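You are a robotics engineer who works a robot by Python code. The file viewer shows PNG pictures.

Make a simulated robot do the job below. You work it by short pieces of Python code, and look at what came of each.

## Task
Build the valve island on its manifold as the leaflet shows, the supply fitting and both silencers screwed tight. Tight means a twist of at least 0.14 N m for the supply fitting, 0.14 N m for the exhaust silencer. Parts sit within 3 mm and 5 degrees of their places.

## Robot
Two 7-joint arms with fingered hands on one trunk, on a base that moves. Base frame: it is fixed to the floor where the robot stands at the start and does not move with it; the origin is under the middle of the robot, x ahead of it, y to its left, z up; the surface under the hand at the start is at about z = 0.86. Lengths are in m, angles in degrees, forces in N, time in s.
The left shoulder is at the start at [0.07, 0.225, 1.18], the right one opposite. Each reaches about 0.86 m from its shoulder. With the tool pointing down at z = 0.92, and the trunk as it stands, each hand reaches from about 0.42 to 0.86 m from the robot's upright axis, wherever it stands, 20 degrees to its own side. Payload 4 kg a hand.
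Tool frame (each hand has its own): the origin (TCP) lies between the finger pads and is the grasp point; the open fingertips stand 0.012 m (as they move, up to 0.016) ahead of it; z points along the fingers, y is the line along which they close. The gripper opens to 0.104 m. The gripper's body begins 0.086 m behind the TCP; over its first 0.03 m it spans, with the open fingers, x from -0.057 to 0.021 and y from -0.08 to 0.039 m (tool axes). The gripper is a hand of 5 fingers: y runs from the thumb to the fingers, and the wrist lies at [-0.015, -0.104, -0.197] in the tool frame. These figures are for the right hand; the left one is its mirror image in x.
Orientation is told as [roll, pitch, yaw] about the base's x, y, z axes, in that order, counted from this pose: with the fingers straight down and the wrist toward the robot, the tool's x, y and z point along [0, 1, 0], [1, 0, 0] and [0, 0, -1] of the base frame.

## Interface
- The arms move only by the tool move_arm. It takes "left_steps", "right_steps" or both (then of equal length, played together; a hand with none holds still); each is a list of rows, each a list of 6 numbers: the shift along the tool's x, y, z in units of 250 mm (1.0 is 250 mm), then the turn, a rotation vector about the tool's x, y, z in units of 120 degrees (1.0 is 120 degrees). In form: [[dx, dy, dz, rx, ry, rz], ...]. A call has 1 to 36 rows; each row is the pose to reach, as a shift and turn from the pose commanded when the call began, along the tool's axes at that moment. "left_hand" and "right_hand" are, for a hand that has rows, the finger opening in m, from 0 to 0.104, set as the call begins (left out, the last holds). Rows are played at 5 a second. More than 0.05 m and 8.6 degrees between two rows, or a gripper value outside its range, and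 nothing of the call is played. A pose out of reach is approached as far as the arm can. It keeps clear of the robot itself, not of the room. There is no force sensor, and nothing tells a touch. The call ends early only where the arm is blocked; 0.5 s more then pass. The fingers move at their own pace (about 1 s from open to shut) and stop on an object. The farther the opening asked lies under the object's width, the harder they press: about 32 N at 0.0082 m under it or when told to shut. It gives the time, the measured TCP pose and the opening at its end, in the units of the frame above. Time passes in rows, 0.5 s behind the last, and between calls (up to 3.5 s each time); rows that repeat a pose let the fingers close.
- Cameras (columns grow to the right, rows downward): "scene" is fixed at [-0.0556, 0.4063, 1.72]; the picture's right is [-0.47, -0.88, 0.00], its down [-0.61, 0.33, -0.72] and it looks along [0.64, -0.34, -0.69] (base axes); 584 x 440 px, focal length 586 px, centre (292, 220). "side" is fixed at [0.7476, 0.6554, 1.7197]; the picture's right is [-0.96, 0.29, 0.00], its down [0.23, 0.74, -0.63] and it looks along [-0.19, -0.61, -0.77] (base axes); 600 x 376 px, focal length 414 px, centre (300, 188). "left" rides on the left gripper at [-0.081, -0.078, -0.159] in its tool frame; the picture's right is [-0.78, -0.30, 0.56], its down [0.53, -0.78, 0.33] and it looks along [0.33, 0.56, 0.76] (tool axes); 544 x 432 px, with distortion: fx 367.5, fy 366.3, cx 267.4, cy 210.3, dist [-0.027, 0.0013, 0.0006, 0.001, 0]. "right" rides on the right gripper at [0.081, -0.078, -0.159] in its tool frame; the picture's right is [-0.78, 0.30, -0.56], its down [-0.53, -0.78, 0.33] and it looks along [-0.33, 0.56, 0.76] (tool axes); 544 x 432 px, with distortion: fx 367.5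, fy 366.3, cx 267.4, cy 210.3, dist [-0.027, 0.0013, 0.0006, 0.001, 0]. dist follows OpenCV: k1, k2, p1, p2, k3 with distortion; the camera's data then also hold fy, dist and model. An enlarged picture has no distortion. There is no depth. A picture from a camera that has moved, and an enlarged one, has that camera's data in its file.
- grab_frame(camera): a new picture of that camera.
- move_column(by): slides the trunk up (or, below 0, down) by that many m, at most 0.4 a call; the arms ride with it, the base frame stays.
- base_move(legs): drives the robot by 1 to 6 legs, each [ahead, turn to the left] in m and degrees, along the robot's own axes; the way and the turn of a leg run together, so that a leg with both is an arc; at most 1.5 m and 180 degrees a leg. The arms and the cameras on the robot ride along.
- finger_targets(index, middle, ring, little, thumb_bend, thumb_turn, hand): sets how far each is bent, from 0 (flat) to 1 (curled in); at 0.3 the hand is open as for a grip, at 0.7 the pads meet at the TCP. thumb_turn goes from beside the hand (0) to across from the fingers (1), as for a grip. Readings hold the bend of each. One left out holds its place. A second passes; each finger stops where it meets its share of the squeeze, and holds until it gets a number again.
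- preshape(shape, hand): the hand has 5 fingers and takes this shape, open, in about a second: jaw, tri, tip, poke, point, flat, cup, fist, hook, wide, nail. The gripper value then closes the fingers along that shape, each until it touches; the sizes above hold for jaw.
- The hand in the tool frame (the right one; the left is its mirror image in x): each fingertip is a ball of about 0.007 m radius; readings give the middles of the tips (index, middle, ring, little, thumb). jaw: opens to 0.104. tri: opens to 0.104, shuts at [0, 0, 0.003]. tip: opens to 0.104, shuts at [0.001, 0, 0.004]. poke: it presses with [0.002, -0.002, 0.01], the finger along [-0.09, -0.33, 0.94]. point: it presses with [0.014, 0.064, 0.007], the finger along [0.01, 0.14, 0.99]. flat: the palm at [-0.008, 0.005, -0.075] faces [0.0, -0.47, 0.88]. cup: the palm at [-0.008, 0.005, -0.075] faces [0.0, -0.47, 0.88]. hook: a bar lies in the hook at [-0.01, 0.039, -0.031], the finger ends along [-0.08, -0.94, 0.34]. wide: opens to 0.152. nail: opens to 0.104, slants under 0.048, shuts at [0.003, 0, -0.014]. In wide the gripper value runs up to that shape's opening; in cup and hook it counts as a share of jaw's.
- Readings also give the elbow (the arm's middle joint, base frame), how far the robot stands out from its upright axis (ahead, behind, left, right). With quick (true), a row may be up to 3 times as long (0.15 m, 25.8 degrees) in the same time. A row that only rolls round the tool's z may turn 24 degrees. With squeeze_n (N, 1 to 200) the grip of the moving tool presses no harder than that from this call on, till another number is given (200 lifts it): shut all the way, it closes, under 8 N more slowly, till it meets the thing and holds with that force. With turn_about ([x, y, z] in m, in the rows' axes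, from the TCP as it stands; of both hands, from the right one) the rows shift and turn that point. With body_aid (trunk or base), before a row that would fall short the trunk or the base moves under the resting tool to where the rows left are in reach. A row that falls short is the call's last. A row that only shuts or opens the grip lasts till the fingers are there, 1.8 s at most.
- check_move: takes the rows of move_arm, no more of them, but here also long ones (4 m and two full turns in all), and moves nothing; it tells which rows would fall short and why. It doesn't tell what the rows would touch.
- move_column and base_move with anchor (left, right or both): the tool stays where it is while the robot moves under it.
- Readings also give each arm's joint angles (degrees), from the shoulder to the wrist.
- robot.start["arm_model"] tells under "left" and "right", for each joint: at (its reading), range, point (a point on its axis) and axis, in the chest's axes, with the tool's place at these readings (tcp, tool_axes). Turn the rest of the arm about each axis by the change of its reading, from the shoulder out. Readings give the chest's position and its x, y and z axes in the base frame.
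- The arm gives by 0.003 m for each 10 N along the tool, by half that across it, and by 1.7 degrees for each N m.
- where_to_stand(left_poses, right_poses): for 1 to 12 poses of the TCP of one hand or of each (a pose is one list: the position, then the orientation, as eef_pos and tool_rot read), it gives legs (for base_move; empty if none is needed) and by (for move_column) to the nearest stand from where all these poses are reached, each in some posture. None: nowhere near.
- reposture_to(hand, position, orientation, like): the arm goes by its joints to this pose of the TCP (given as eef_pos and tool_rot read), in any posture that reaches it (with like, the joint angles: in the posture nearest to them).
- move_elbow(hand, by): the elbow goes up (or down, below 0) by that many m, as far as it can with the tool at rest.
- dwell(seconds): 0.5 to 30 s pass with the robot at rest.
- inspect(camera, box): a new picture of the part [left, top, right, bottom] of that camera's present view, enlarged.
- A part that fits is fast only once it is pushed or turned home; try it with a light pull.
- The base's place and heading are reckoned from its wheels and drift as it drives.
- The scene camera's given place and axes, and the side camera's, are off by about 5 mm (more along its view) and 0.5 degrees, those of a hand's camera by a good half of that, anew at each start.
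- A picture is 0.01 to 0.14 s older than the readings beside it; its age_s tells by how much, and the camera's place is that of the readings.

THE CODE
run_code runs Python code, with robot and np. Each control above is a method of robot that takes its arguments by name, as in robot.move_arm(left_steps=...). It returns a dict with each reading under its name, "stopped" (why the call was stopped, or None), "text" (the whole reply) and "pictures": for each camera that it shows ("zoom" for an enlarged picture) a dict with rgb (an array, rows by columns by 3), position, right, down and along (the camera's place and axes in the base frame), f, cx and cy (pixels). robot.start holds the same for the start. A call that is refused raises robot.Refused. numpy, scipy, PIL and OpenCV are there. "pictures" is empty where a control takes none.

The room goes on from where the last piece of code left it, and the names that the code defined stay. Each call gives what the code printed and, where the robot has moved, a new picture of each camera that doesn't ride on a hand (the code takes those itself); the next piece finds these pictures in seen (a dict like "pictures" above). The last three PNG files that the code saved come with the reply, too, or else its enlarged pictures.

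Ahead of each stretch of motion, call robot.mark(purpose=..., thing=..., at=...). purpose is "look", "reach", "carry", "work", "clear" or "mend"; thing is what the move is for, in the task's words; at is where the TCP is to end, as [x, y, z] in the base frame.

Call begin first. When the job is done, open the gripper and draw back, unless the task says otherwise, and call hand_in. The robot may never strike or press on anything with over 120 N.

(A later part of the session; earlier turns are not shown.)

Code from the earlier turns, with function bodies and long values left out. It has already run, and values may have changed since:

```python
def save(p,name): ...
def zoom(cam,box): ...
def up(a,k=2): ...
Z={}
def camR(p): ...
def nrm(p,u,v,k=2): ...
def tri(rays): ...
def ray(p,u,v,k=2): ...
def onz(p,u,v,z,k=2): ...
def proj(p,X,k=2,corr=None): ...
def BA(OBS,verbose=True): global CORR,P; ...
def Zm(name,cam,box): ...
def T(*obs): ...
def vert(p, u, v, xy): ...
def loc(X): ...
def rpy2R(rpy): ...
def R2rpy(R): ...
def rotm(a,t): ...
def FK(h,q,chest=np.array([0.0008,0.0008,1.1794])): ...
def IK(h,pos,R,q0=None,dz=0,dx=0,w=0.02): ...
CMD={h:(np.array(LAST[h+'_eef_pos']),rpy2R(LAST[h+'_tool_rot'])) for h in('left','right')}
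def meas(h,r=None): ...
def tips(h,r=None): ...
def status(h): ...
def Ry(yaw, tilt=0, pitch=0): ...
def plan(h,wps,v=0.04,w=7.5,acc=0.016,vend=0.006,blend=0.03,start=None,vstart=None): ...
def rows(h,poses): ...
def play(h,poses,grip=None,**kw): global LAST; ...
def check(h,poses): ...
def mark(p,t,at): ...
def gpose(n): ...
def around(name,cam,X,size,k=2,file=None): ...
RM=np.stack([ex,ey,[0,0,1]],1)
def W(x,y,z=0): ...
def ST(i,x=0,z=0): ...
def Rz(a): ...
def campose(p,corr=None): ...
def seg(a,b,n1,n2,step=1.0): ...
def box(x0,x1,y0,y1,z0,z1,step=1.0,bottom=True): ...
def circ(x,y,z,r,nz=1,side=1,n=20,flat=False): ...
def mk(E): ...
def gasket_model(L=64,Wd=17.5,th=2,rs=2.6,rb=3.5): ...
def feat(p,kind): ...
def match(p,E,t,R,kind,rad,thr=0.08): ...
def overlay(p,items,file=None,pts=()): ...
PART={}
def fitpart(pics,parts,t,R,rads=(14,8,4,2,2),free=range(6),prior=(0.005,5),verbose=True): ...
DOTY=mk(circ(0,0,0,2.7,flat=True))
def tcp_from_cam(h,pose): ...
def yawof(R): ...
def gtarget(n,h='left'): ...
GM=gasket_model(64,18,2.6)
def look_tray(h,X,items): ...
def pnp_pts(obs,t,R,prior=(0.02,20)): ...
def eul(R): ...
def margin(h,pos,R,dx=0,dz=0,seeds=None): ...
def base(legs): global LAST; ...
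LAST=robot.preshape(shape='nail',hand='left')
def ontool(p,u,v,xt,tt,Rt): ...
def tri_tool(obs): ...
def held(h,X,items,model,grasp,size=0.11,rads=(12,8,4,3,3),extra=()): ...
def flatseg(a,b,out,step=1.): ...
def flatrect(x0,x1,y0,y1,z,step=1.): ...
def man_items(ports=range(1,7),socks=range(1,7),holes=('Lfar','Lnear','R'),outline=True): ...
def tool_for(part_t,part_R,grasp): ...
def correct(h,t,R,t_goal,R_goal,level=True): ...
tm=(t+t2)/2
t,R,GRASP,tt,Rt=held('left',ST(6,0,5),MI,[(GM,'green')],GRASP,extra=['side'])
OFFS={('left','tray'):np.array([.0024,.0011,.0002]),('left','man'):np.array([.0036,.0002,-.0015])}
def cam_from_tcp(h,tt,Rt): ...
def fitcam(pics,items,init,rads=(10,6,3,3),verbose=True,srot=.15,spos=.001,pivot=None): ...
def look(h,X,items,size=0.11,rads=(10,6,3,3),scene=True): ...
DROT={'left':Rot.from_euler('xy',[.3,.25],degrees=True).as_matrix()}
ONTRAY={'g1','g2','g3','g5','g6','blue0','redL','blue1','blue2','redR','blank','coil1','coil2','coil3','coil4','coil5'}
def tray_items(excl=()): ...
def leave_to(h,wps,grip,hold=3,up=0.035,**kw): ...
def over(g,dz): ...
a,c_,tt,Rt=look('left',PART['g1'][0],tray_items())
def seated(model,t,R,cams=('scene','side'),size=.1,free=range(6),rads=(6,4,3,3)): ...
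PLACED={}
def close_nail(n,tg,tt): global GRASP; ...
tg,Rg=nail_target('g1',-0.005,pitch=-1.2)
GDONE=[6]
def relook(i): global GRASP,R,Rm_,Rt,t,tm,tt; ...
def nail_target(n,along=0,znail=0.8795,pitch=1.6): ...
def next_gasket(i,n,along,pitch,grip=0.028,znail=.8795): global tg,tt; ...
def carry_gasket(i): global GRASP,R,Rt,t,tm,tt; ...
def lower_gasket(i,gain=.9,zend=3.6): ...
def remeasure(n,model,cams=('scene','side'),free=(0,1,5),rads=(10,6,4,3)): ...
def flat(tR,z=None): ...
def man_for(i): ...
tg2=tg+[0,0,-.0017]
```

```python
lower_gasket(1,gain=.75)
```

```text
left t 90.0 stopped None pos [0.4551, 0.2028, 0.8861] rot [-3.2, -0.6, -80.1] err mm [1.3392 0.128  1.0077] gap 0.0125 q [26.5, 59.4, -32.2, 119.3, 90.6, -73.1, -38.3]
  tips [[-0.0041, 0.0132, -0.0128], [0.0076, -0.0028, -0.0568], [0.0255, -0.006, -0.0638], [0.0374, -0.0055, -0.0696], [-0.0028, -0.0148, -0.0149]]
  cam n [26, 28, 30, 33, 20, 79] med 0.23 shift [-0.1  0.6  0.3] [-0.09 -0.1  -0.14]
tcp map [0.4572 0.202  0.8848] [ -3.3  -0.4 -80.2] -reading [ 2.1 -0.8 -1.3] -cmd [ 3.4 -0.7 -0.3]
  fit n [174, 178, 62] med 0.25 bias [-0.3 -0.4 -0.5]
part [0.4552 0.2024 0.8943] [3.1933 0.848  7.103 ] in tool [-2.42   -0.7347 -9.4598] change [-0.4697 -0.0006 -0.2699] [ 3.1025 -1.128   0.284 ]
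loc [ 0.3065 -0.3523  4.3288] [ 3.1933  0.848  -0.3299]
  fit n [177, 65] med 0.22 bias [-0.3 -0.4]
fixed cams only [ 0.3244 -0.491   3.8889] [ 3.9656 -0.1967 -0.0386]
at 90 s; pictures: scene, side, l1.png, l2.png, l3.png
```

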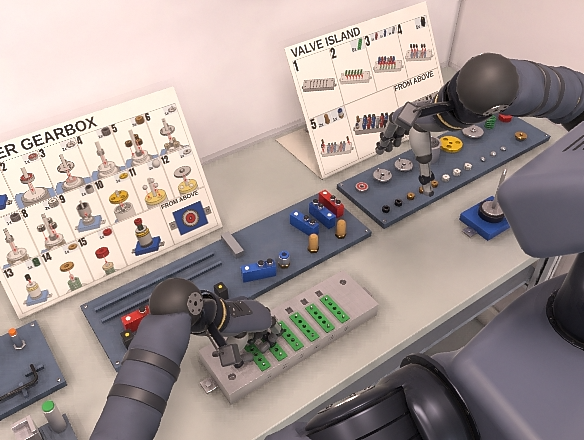

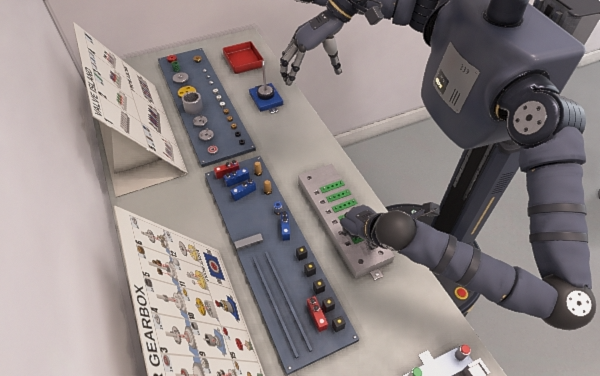

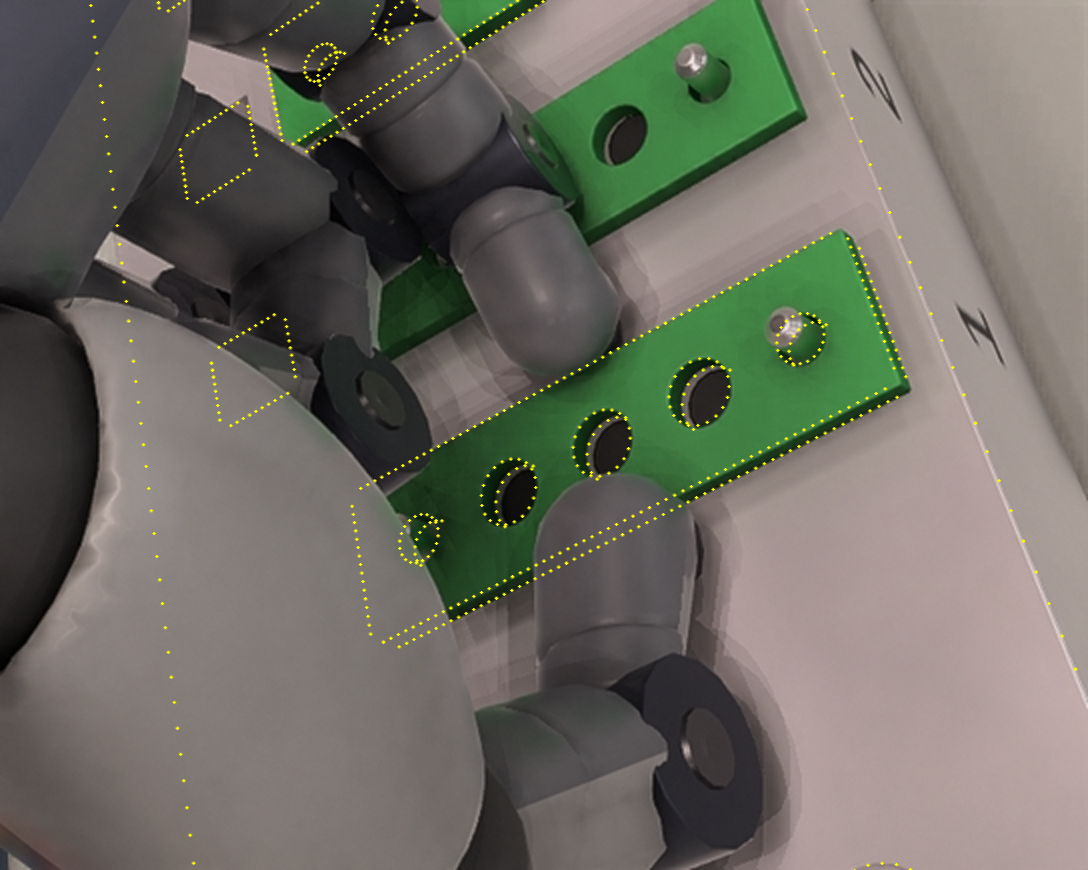

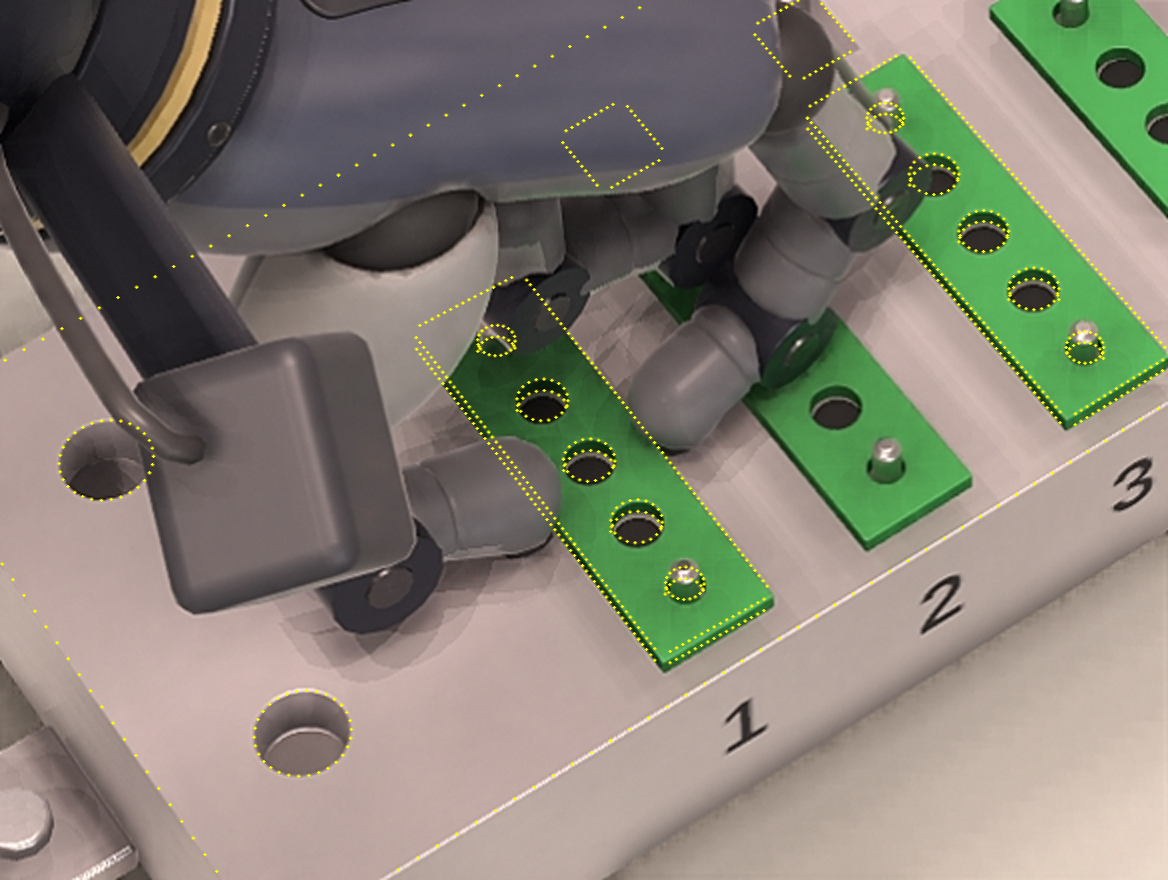

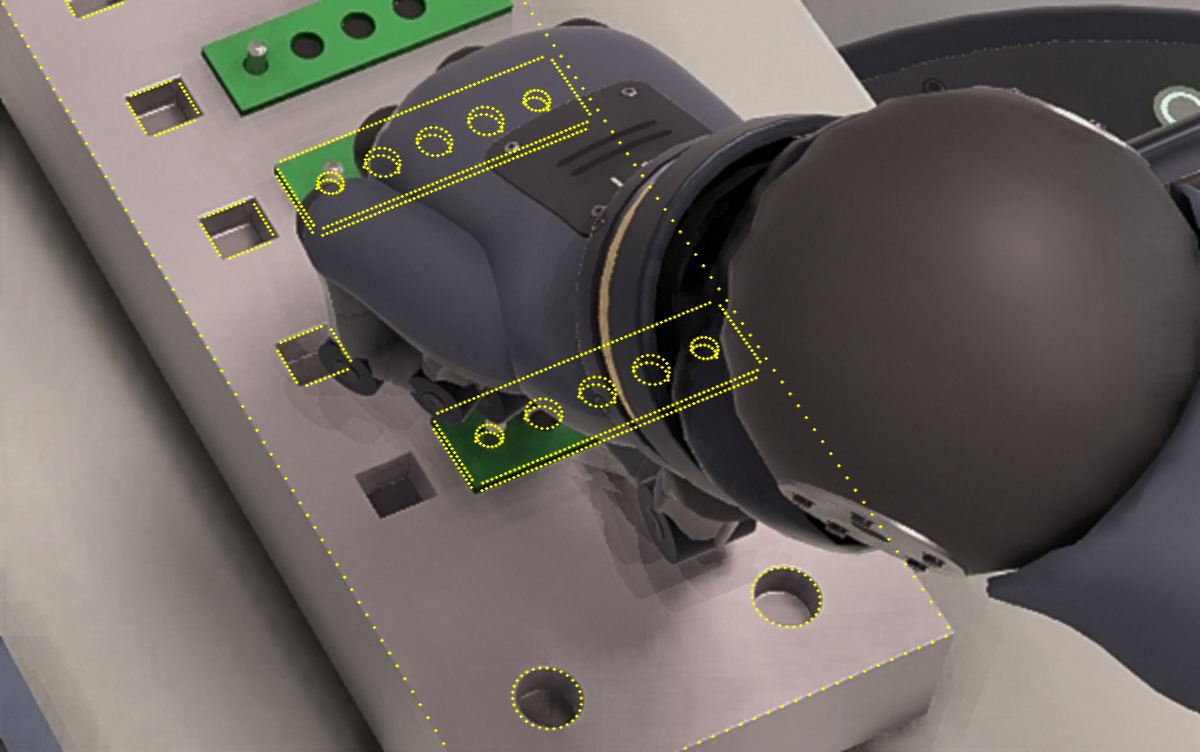

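```python
def valve_model(L=64,Wd=18,H=28):
    return mk(box(-L/2,L/2,-Wd/2,Wd/2,0,H))
VM=valve_model(); BM=valve_model(64,18,13)
def ports_model(H=28):
    return mk(circ(-22,0,H+9,4.75,flat=True)+circ(-5,0,H+9,4.75,flat=True))
def vmodel(n):
    if n=='blank': return [(BM,'rgb')]
    return [(VM,'red' if n.startswith('red') else 'blue'),(VM,'rgb'),(mk(circ(22,0,28.6,3.75,flat=True)),'bright')]
for n,pics in [('blue0',['b_c','b_s']),('redL',['s3','L1']),('blue1',['t3','s1','R2']),('blue2',['t3','s1','R2']),('redR',['t3','s1','R2'])]:
    d=P[n+'_dot']-P[n+'_f1']; yw=np.degrees(np.arctan2(d[1],d[0])); c=(P[n+'_dot']+P[n+'_f1'])/2; c[2]=.8732
    PART[n]=fitpart([Z[k] for k in pics],vmodel(n),c,Rz(yw),rads=(4,3,3),free=[0,1,2,5]); print(n,PART[n][0],yawof(PART[n][1]),'dot',PART[n][1].T@(P[n+'_dot']-PART[n][0])*1000,'f1',PART[n][1].T@(P[n+'_f1']-PART[n][0])*1000)
c=np.mean([P['blank_'+s] for s in 'abcd'],0); c[2]=.8735
PART['blank']=fitpart([Z[k] for k in ['b_c','b_s','L2','R1']],vmodel('blank'),c,Rz(4.3),rads=(4,3,3),free=[0,1,2,5]); print(PART['blank'][0],yawof(PART['blank'][1]))
overlay(Z['b_c'],[(E,k)+PART[n] for n in('blue0','blank') for E,k in vmodel(n)],'l1.png');overlay(Z['R2'],[(E,k)+PART[n] for n in('blue1','blue2','redR') for E,k in vmodel(n)],'l2.png')
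qL=[LAST['left_joint angles'],[50,40,-60,50,0,-60,100],[56,29,-44,78,32,-78,37]]; qR=[LAST['right_joint angles'],[56,29,-44,78,32,-78,37],[50,40,-40,60,85,-90,-60]]
for h,nm,pos,yw in [('left','blue0',PART['blue0'][0],-12.5),('left','redL',PART['redL'][0],-84.6),('left','st2',ST(2),-172.6),('right','redR',PART['redR'][0],7),('right','blue2',PART['blue2'][0],-79),('right','blank',PART['blank'][0],4),('right','st3',ST(3),97.4),('right','st4',ST(4),7.4),('right','st5',ST(5),7.4),('right','st6',ST(6),7.4)]:
    print(h,nm,[(lambda m:(int(m[0]),None if m[1] is None else np.round(m[1]).astype(int).tolist()))(margin(h,pos+[0,0,dz],Ry(yw),.06,0,qL if h=='left' else qR)) for dz in(.025,.08)])
```

```text
fit n [186, 289, 20, 200, 212, 20] med 0.33 bias [-0.5  0.   0.7  0.3  0.   0.7]
blue0 [0.6238 0.117  0.8728] 77.58257234386627 dot [21.9715  0.1052 28.821 ] f1 [-22.0307   0.1656  37.216 ]
  fit n [208, 302, 20, 172, 245, 20] med 0.28 bias [-0.1  0.   0.5 -0.2  0.   0.5]
redL [0.6201 0.3456 0.8734] 95.27455234614621 dot [21.9542 -0.0807 28.6213] f1 [-22.3825  -0.2043  36.1105]
  fit n [161, 255, 20, 186, 265, 20, 206, 254, 20] med 0.31 bias [-0.4 -0.   0.6 -0.2  0.   0.4 -0.   0.   0.5]
blue1 [ 0.6963 -0.0207  0.8729] 19.759280199529986 dot [21.8839  0.1736 29.1146] f1 [-22.3564   0.5694  37.1986]
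  fit n [178, 279, 20, 186, 255, 20, 185, 207, 20] med 0.33 bias [-0.4 -0.   0.6 -0.2 -0.   0.5 -0.1  0.   0.4]
blue2 [ 0.7041 -0.0679  0.8728] -169.41044835702579 dot [22.1064 -0.2507 29.1844] f1 [-21.5749  -0.639   37.4335]
  fit n [130, 270, 20, 134, 271, 20, 196, 290, 20] med 0.38 bias [-0.3  0.   0.5 -0.6 -0.   0.5 -0.4  0.   0.3]
redR [ 0.7241 -0.1012  0.8726] 7.290592184241272 dot [21.8526  0.3175 29.3827] f1 [-22.4252   0.3835  37.2122]
  fit n [184, 243, 157, 177] med 0.18 bias [0. 0. 0. 0.]
[0.7168 0.131  0.8738] 4.469212308413332
left blue0 [(36, [61, 39, -69, 108, 41, -75, 52]), (34, [67, 39, -66, 110, 47, -80, 51])]
left redL [(40, [76, 57, -83, 69, 121, -74, -81]), (37, [86, 59, -88, 71, 124, -77, -77])]
left st2 [(19, [88, 40, -99, 100, 121, -95, -114]), (16, [95, 41, -99, 101, 127, -98, -112])]
right redR [(43, [64, 26, -65, 82, 40, -72, 45]), (40, [72, 27, -68, 84, 47, -75, 46])]
right blue2 [(8, [82, -2, -91, 47, 55, -107, 126]), (7, [91, -2, -98, 50, 67, -108, 127])]
right blank [(13, [78, -9, -85, 52, 43, -69, 64]), (14, [85, -8, -86, 54, 51, -72, 64])]
right st3 [(34, [71, 11, -81, 98, 82, -61, -15]), (34, [79, 11, -80, 99, 88, -63, -12])]
right st4 [(24, [89, 2, -101, 113, 49, -90, 107]), (24, [101, 1, -101, 114, 60, -87, 109])]
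right st5 [(26, [92, 7, -104, 118, 49, -88, 109]), (25, [102, 7, -101, 119, 59, -86, 109])]
right st6 [(21, [83, 15, -97, 122, 43, -93, 101]), (20, [101, 13, -102, 123, 58, -85, 107])]
at 90 s; pictures: l1.png, l2.png
```

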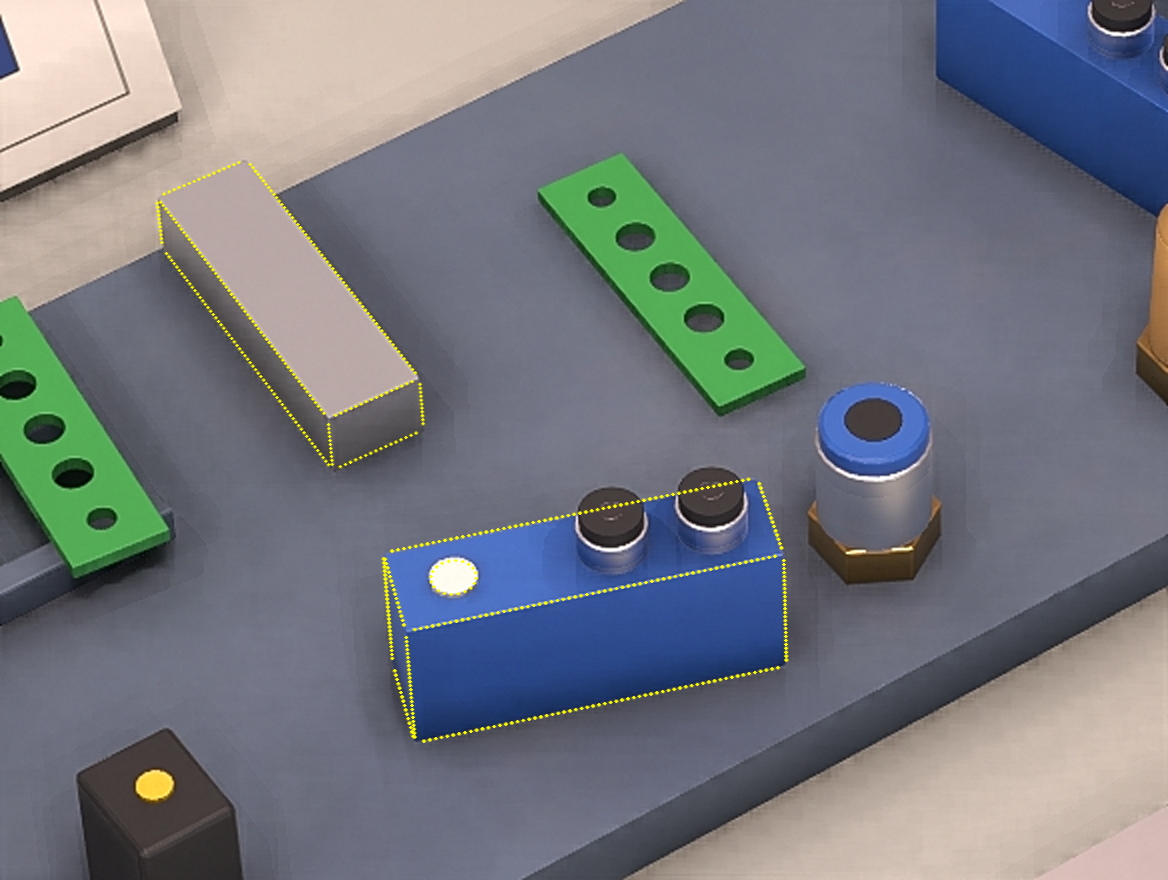

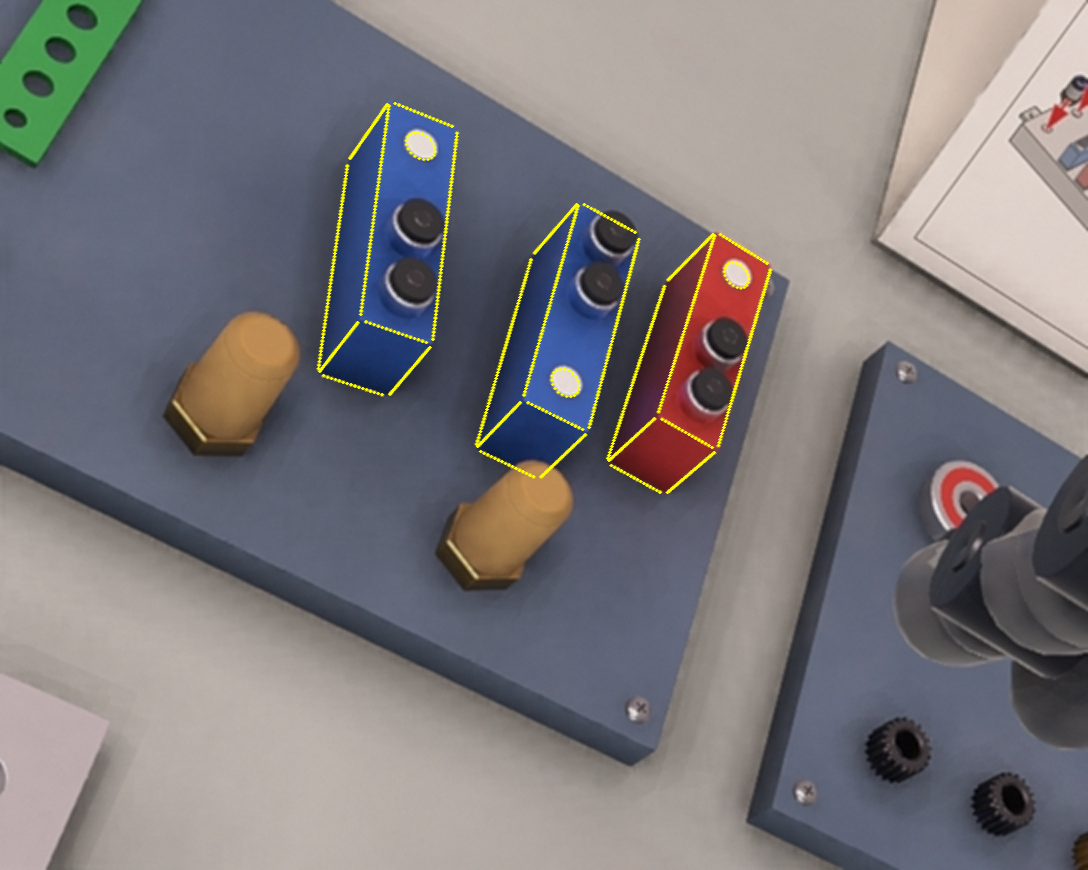

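```python
GDONE.append(1)
def across_target(n,h,zc,xoff,side=-90):
    """pinch across the part, ball centres zc above its underside"""
    t_,R_=PART[n]; Rg=Ry(yawof(R_)+side); return t_+[0,0,zc]-Rg@np.array([xoff,0,0.0035]),Rg
tg,Rg=across_target('blank','left',0.0095,0.002); g=(tg-OFFS['left','tray'],DROT['left'].T@Rg)
mark('reach','blank plate',tg)
leave_to('left',[(g[0]+[-.01,0,.06],g[1])],0.028,up=.055); status('left')
LAST=robot.preshape(shape='tri',hand='left'); status('left')
for i in (1,2): PLACED[f'G{i}']=seated([(GM,'green')],ST(i,0,3),RM)
around('v','scene',ST(3.5),0.24,file='l1.png');around('v','side',ST(3.5),0.3,file='l2.png');around('v','scene',tg+[0,0,.05],0.15,file='l3.png');
```

```text
left t 94.0 stopped None pos [0.702, 0.1325, 0.946] rot [0.1, -0.1, -85.2] err mm [ 0.7254  2.9927 -1.1284] gap 0.0295 q [66.5, 21.4, -43.7, 57.8, 83.0, -88.1, -59.7]
  tips [[-0.0024, 0.0208, -0.0131], [0.0075, -0.0028, -0.0469], [0.0259, -0.0076, -0.0562], [0.0362, -0.0091, -0.0625], [-0.0019, -0.0229, -0.0148]]
left t 94.9 stopped None pos [0.7021, 0.1326, 0.9461] rot [0.2, -0.1, -85.2] err mm [ 0.8254  3.0927 -1.0284] gap 0.0959 q [66.5, 21.5, -43.7, 58.0, 83.0, -87.9, -59.7]
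  tips [[-0.0078, 0.0557, 0.0044], [0.009, 0.0537, 0.0053], [0.0259, -0.0076, -0.0562], [0.0362, -0.0091, -0.0625], [-0.0014, -0.0584, 0.0021]]
  fit n [10, 0] med 0.03 bias [0. 0.]
seated [ 0.2825 -0.1676  3.2325] [-0.239  -0.0312  0.5653]
  fit n [203, 0] med 0.13 bias [0. 0.]
seated [  8.9198 -38.8593 -11.0441] [ 2.3192 -1.3148  0.5226]
at 103 s; pictures: scene, side, l1.png, l2.png, l3.png
```

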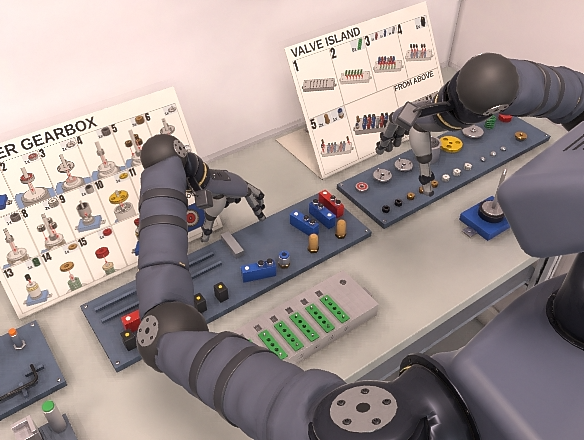

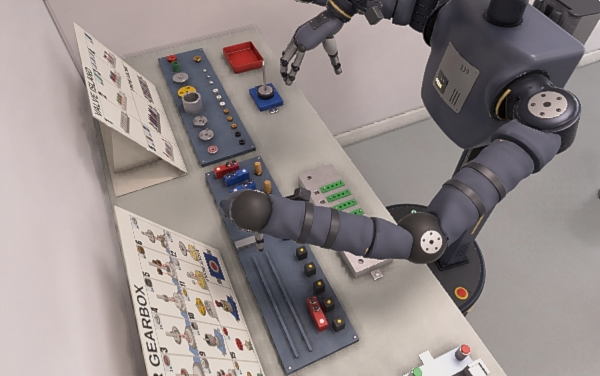

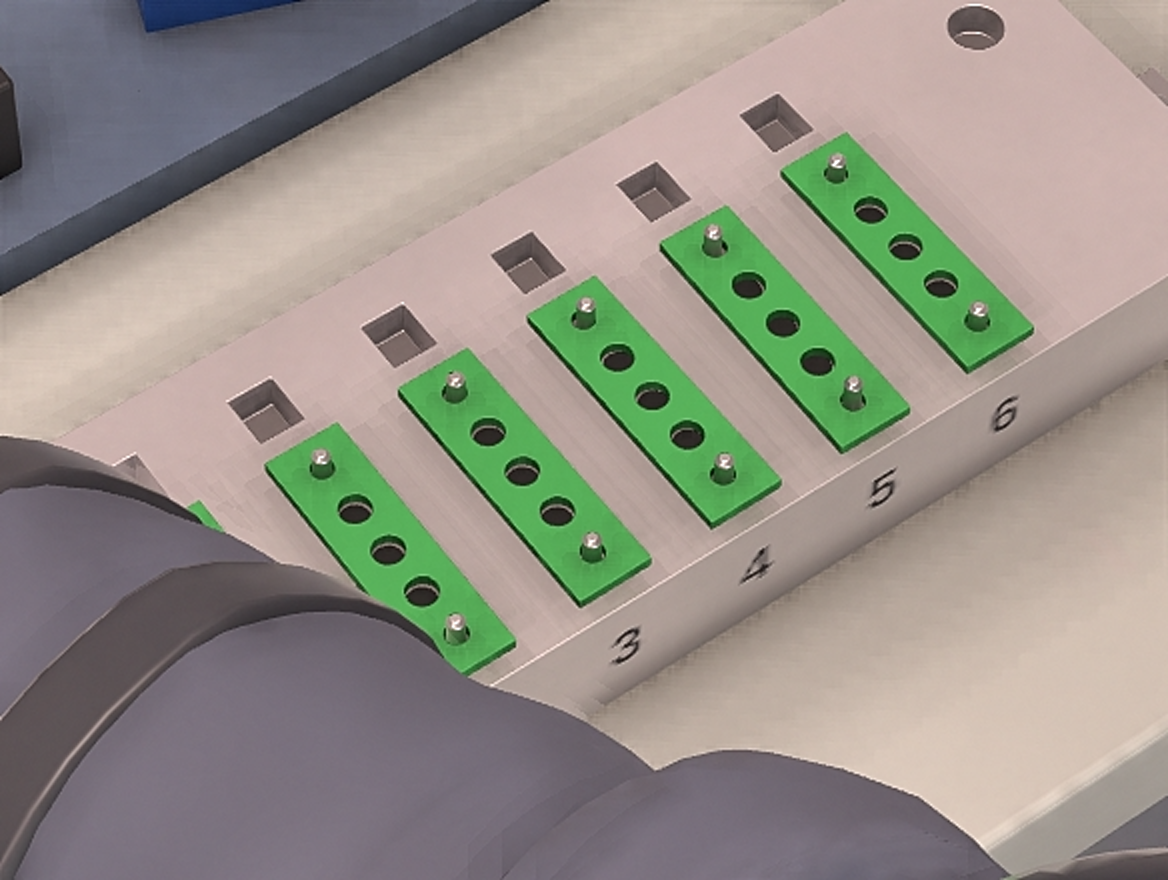

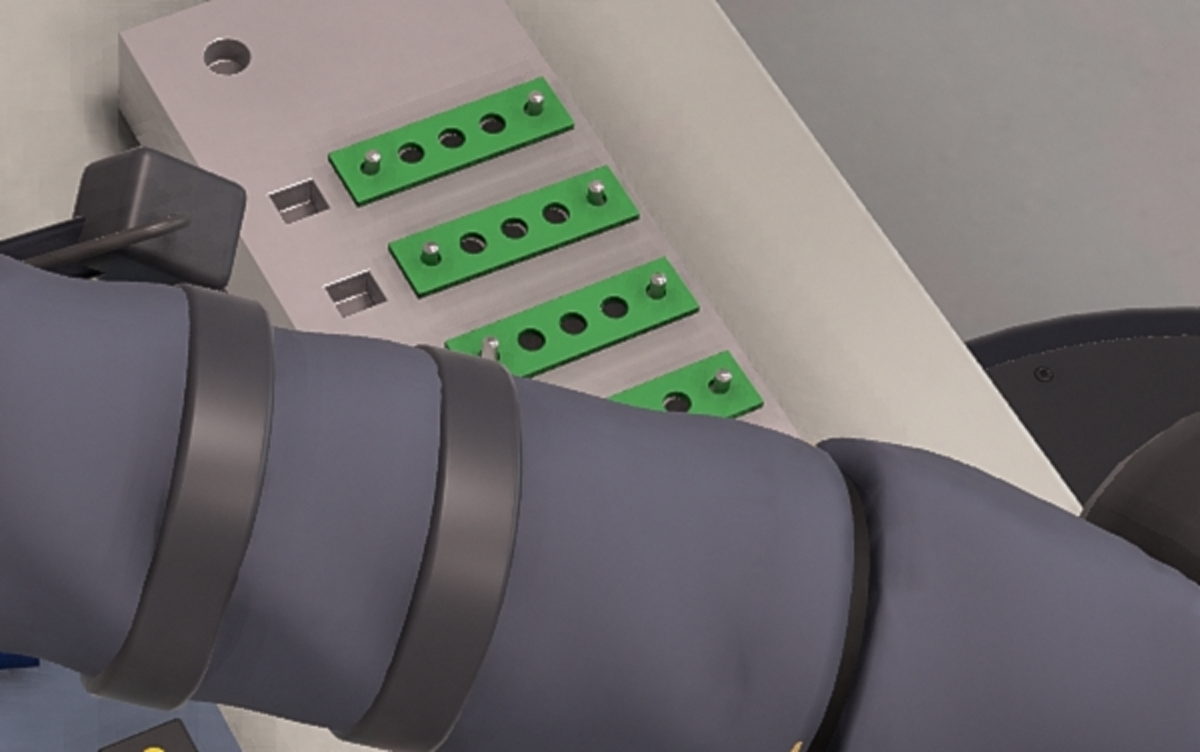

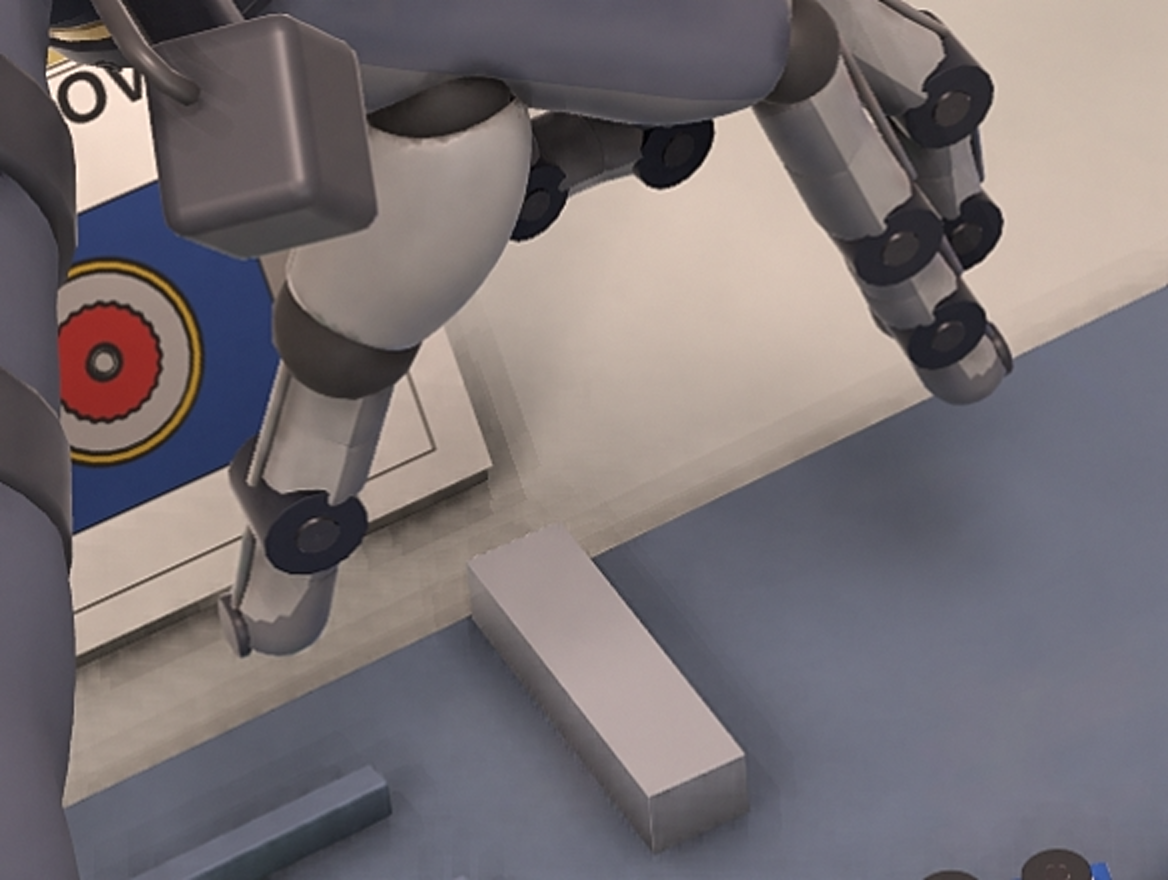

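```python
del PLACED['G1'],PLACED['G2']
def tray_items(excl=()):
    it=[]
    for n in sorted(ONTRAY-set(excl)):
        if n.startswith('coil'): it.append((DOTY,'yellow',P[n],np.eye(3)))
        else: it+=[(E,k)+PART[n] for E,k in vmodel(n)]
    return it
tg,Rg=across_target('blank','left',0.0093,0.001); g=(tg-OFFS['left','tray'],DROT['left'].T@Rg)
play('left',plan('left',[over(g,.03),over(g,.0008)],v=.014,vend=.003),0.034,squeeze_n=15); status('left')
a,c_,tt,Rt=look('left',PART['blank'][0]+[0,0,.008],tray_items()); print('to go',(tg-tt)*1000)
tp=tt+np.array(LAST['left_fingertips'])@Rt.T; B=[(tp[0],.007),(tp[1],.007),(tp[4],.0085)]; print(tp[[0,1,4]])
overlay(a,tray_items(),'l1.png',B);overlay(c_,tray_items(),'l2.png',B);
```

```text
left t 106.6 stopped None pos [0.7136, 0.1308, 0.8897] rot [0.2, -0.1, -85.2] err mm [1.3285 1.2148 1.9716] gap 0.034 q [64.0, 18.5, -44.2, 49.8, 81.3, -83.6, -66.9]
  tips [[-0.0079, 0.0238, 0.0042], [0.0096, 0.0232, 0.0031], [0.0251, -0.007, -0.0573], [0.0356, -0.0077, -0.0631], [-0.0001, -0.0225, 0.002]]
  cam n [140, 133, 81, 130, 20, 163, 247, 20, 82, 114, 26, 47] med 0.29 shift [ 0.2  0.2 -0.3] [ 0.1  -0.31 -0.09]
tcp map [0.7157 0.1303 0.8887] [  0.3   0.3 -85.3] -reading [ 2.1 -0.5 -1. ] -cmd [3.4 0.7 1. ]
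to go [ 0.1729  0.6456 -2.1981]
[[0.7098 0.1059 0.8844]
 [0.7272 0.108  0.8856]
 [0.7137 0.1527 0.8869]]
at 107 s; pictures: scene, side, l1.png, l2.png
```

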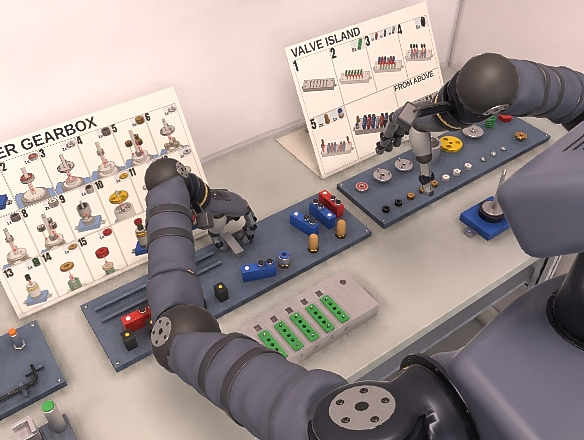

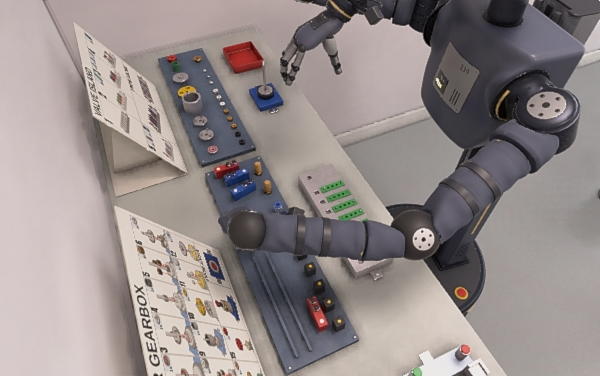

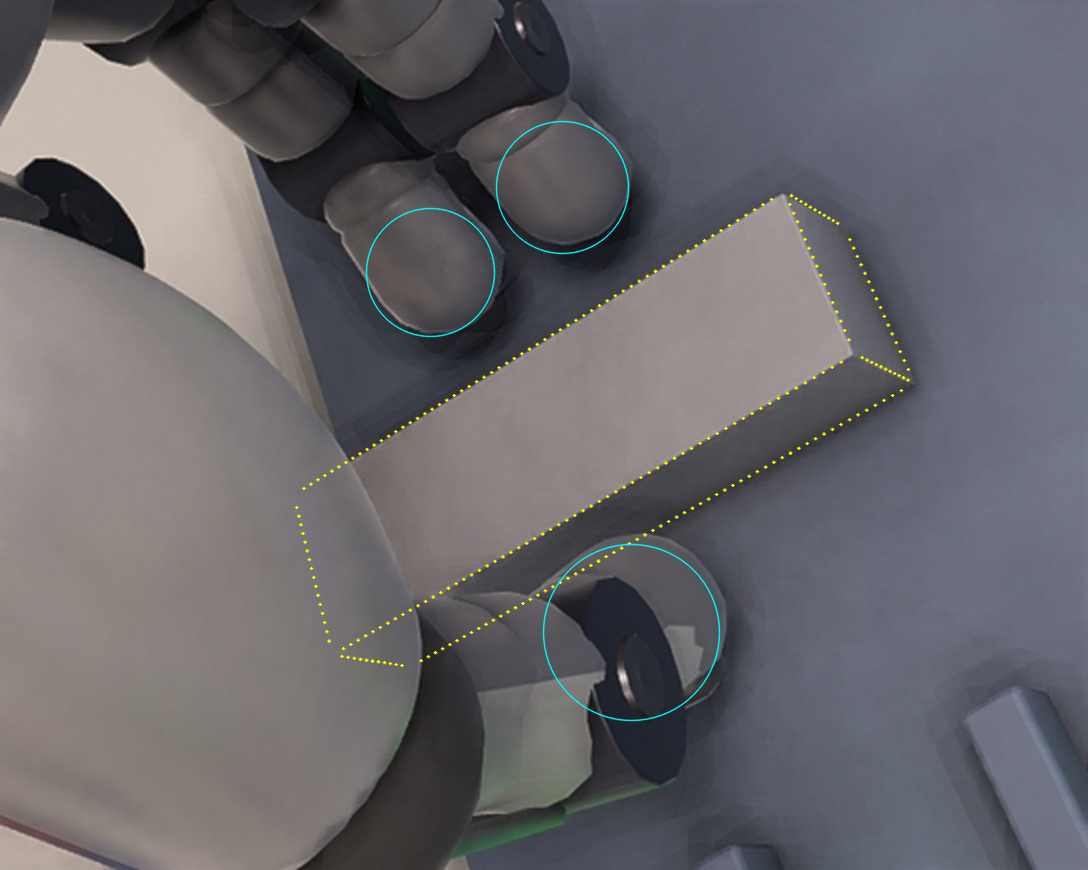

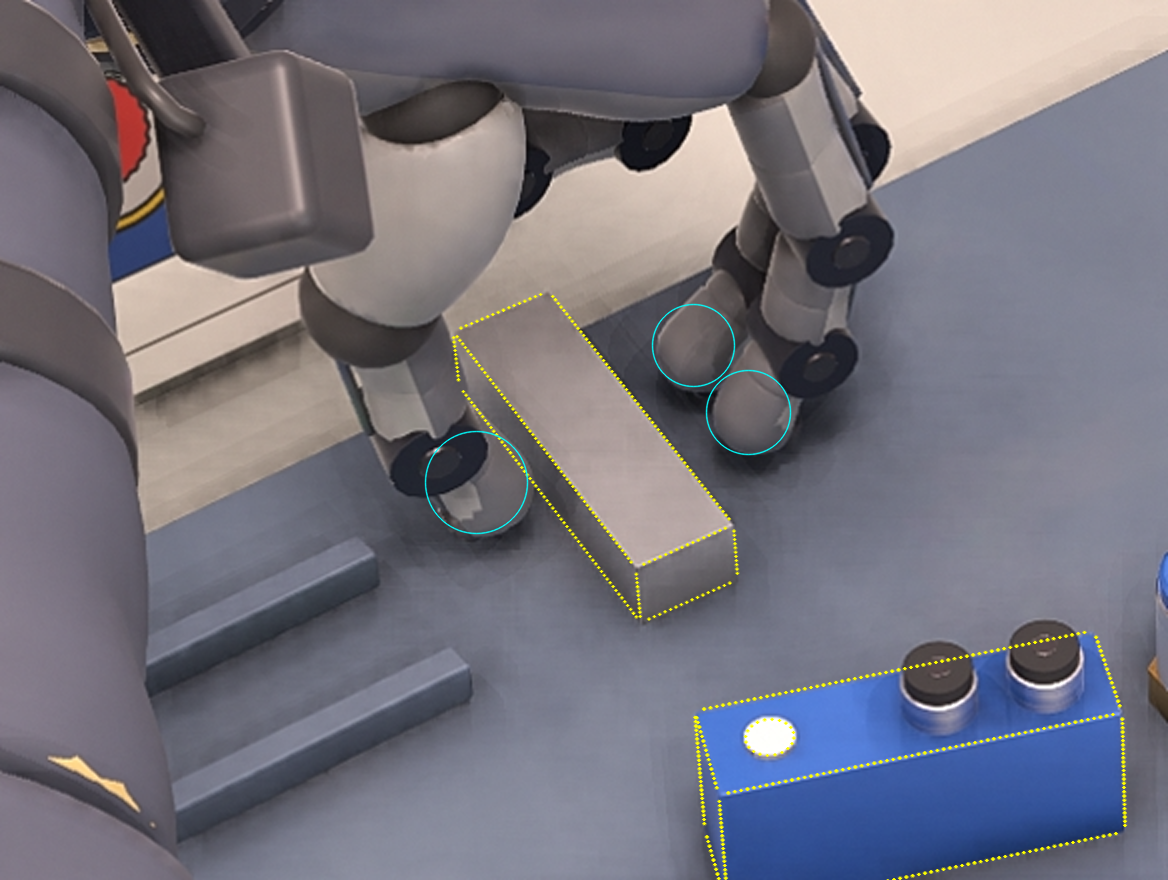

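```python
def close_on(h,n,tg,tt,sq=12,size=.11):
    global GRASP,t,R
    p0,Rc=CMD[h]; p1=p0+(tg-tt)
    if np.linalg.norm(tg-tt)>.002: play(h,[((p0+p1)/2,Rc),(p1,Rc)])
    play(h,[(p1,Rc)]*3,0.0,squeeze_n=sq); status(h)
    ONTRAY.discard(n); X=PART[n][0]+[0,0,.012]
    a,c_,tt,Rt=look(h,X,tray_items(),size)
    t,R=fitpart([a,c_],model_of(n),*PART[n],rads=(12,8,4,3,3)); GRASP=(Rt.T@(t-tt),Rt.T@R); print(t,eul(R),'moved',(t-PART[n][0])*1000,'in tool',GRASP[0]*1000)
    its=tray_items()+[(E,k,t,R) for E,k in model_of(n)]
    overlay(a,its,'l1.png');overlay(c_,its,'l2.png')
model_of=vmodel
close_on('left','blank',tg+[0,0,-.001],tt)
```

```text
left t 109.1 stopped None pos [0.7144, 0.132, 0.8852] rot [0.2, -0.1, -85.2] err mm [1.9556 1.7692 0.6698] gap 0.0141 q [63.8, 18.5, -44.2, 49.5, 81.3, -83.3, -67.3]
  tips [[-0.0079, 0.014, 0.0042], [0.0075, 0.0142, 0.0044], [0.0251, -0.0068, -0.0627], [0.0356, -0.0074, -0.0677], [0.0003, -0.0134, 0.0028]]
  cam n [76, 122, 13, 172, 258, 20, 80, 104, 22, 40] med 0.24 shift [-0.5 -0.   0.9] [ 0.1  -0.17 -0.07]
tcp map [0.7158 0.1313 0.8853] [  0.2   0.3 -85.3] -reading [ 1.4 -0.7  0.1] -cmd [3.4 1.1 0.8]
  fit n [129, 167] med 0.23 bias [0. 0.]
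[0.7173 0.1307 0.8731] [ 1.8329 -0.1155  4.336 ] moved [ 0.4199 -0.2809 -0.6839] in tool [ 1.3686  0.7703 12.2313]
at 109 s; pictures: scene, side, l1.png, l2.png
```

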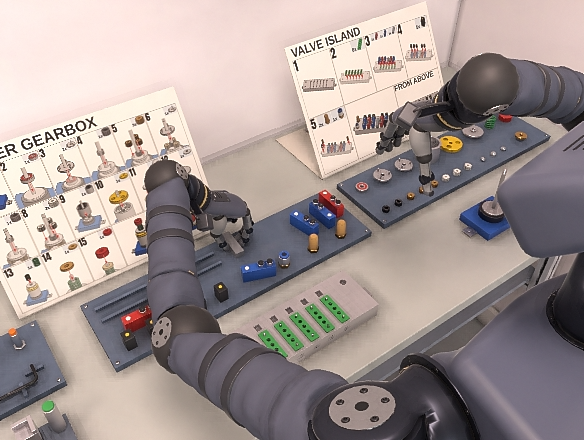

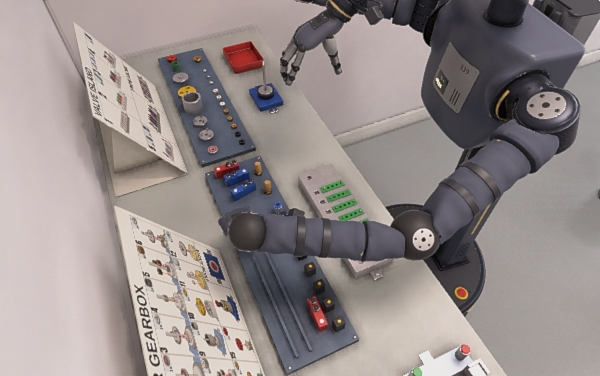

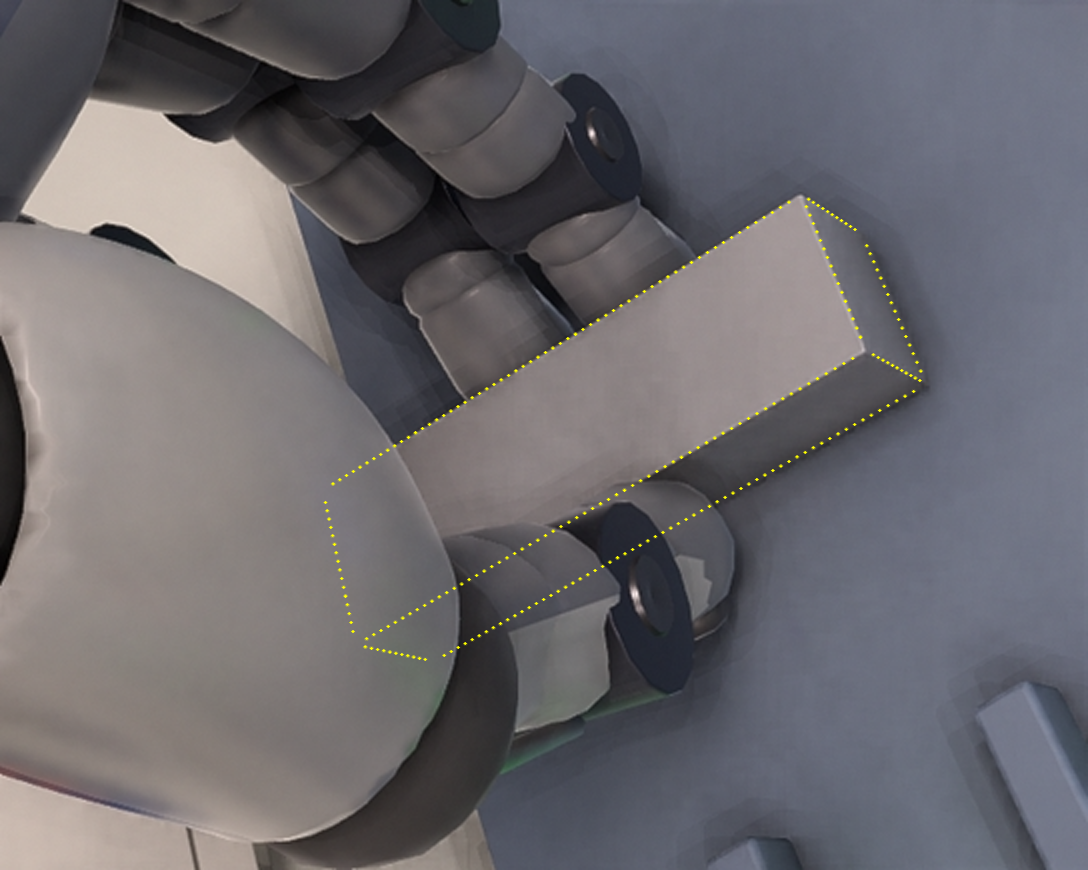

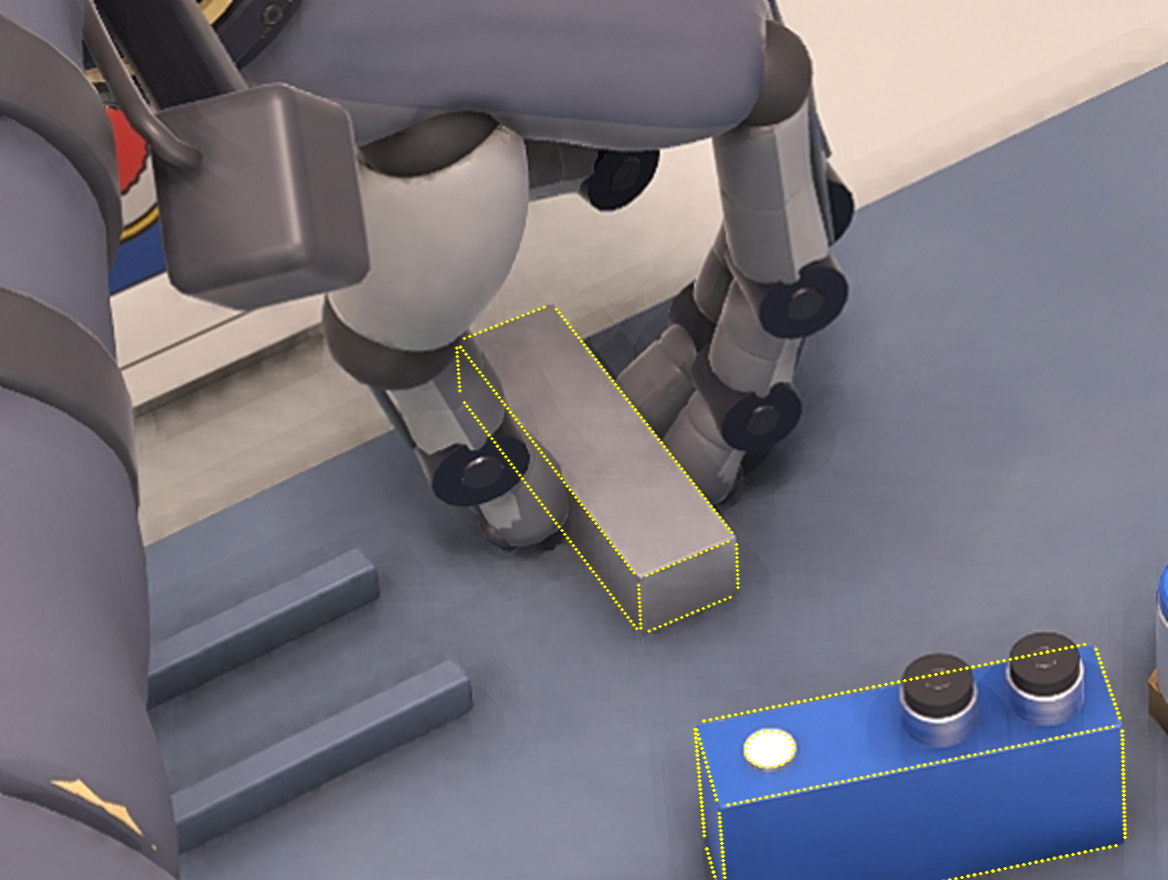

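```python
VDONE={}
def man_for(i):
    it=man_items(ports=[],socks=[k for k in range(1,7) if k!=i and k not in CDONE])
    it+=[(GM,'green')+flat(PLACED[f'G{k}']) for k in range(1,7) if f'G{k}' in PLACED and abs(k-i)<4 and k not in VDONE and k!=i]
    for k,n in VDONE.items():
        if f'V{k}' in PLACED: it+=[(E,kk)+PLACED[f'V{k}'] for E,kk in vmodel(n)]
    return it
CDONE={}
def relookv(h,n,i,x=0,zc=15,cams=('side',),rads=(16,10,6,4,3)):
    global t,R,GRASP,tt,Rt,tm
    t,R,GRASP,tt,Rt=held(h,ST(i,x,zc),man_for(i),model_of(n),GRASP,extra=list(cams),rads=rads); print('loc',loc(t)+[-x,33*(i-1),0],eul(RM.T@R))
    t2,R2=fitpart([Z['a_c'],Z['a_s']],model_of(n),t,R,rads=(4,3,3)); print('fixed cams only',loc(t2)+[-x,33*(i-1),0],eul(RM.T@R2)); tm=t
def carry(h,n,i,zh=13,x=0,ztravel=0.93,label=None,via=(),zc=15,v=.038):
    """ztravel: height of the part's underside on the way"""
    tg,Rg=tool_for(ST(i,x,zh),RM,GRASP); p0,Rc=CMD[h]; Rg=DROT[h].T@Rg; g=tg-OFFS[h,'man']
    mark('carry',label or 'valve',tool_for(ST(i,x,3),RM,GRASP)[0])
    up_=ztravel-PART[n][0][2]; dn=ztravel-ST(i,0,zh)[2]
    ps=plan(h,[(p0+[0,0,up_],Rc)]+list(via)+[(g+[0,0,max(dn,.035)],Rg),(g,Rg)],v=v,vend=.002,acc=.012,vstart=.004,blend=.022)
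    c=check(h,ps); assert c.startswith('every row'),c
    play(h,ps); status(h); relookv(h,n,i,x,zc)
GRASP=(GRASP[0],Rt.T@flat((t,R))[1]) if False else GRASP
carry('left','blank',4,label='blank plate')
```

```text
left t 112.2 stopped None pos [0.4659, 0.1058, 0.9163] rot [0.3, -1.7, -81.6] err mm [ 3.1715 -0.26    0.4316] gap 0.014 q [37.8, 44.6, -40.0, 123.0, 78.7, -77.9, -23.4]
  tips [[-0.0079, 0.014, 0.0042], [0.0075, 0.0142, 0.0044], [0.025, -0.0039, -0.0665], [0.0369, -0.0051, -0.0706], [0.0003, -0.0134, 0.0028]]
  cam n [28, 29, 179, 130, 23, 29, 38, 232, 115, 40, 16, 101, 129] med 0.29 shift [-0.4  0.4 -0.2] [ 0.1  -0.15 -0.15]
tcp map [0.4677 0.105  0.9145] [  0.3  -1.3 -81.7] -reading [ 1.8 -0.8 -1.8] -cmd [ 5.  -1.1 -1.4]
  fit n [169, 160, 145] med 0.45 bias [0. 0. 0.]
part [0.4685 0.1049 0.9032] [1.1869 0.9984 8.3894] in tool [ 0.6884 -0.0445 11.3487] change [-0.6802 -0.8148 -0.8825] [ 0.9493 -1.214  -0.5421]
loc [ 0.8371  0.1794 13.1546] [1.1869 0.9984 0.9565]
  fit n [161, 141] med 0.29 bias [0. 0.]
fixed cams only [ 0.5982  0.1332 12.8296] [1.2302 1.3207 0.6532]
at 112 s; pictures: scene, side, l1.png, l2.png, l3.png
```

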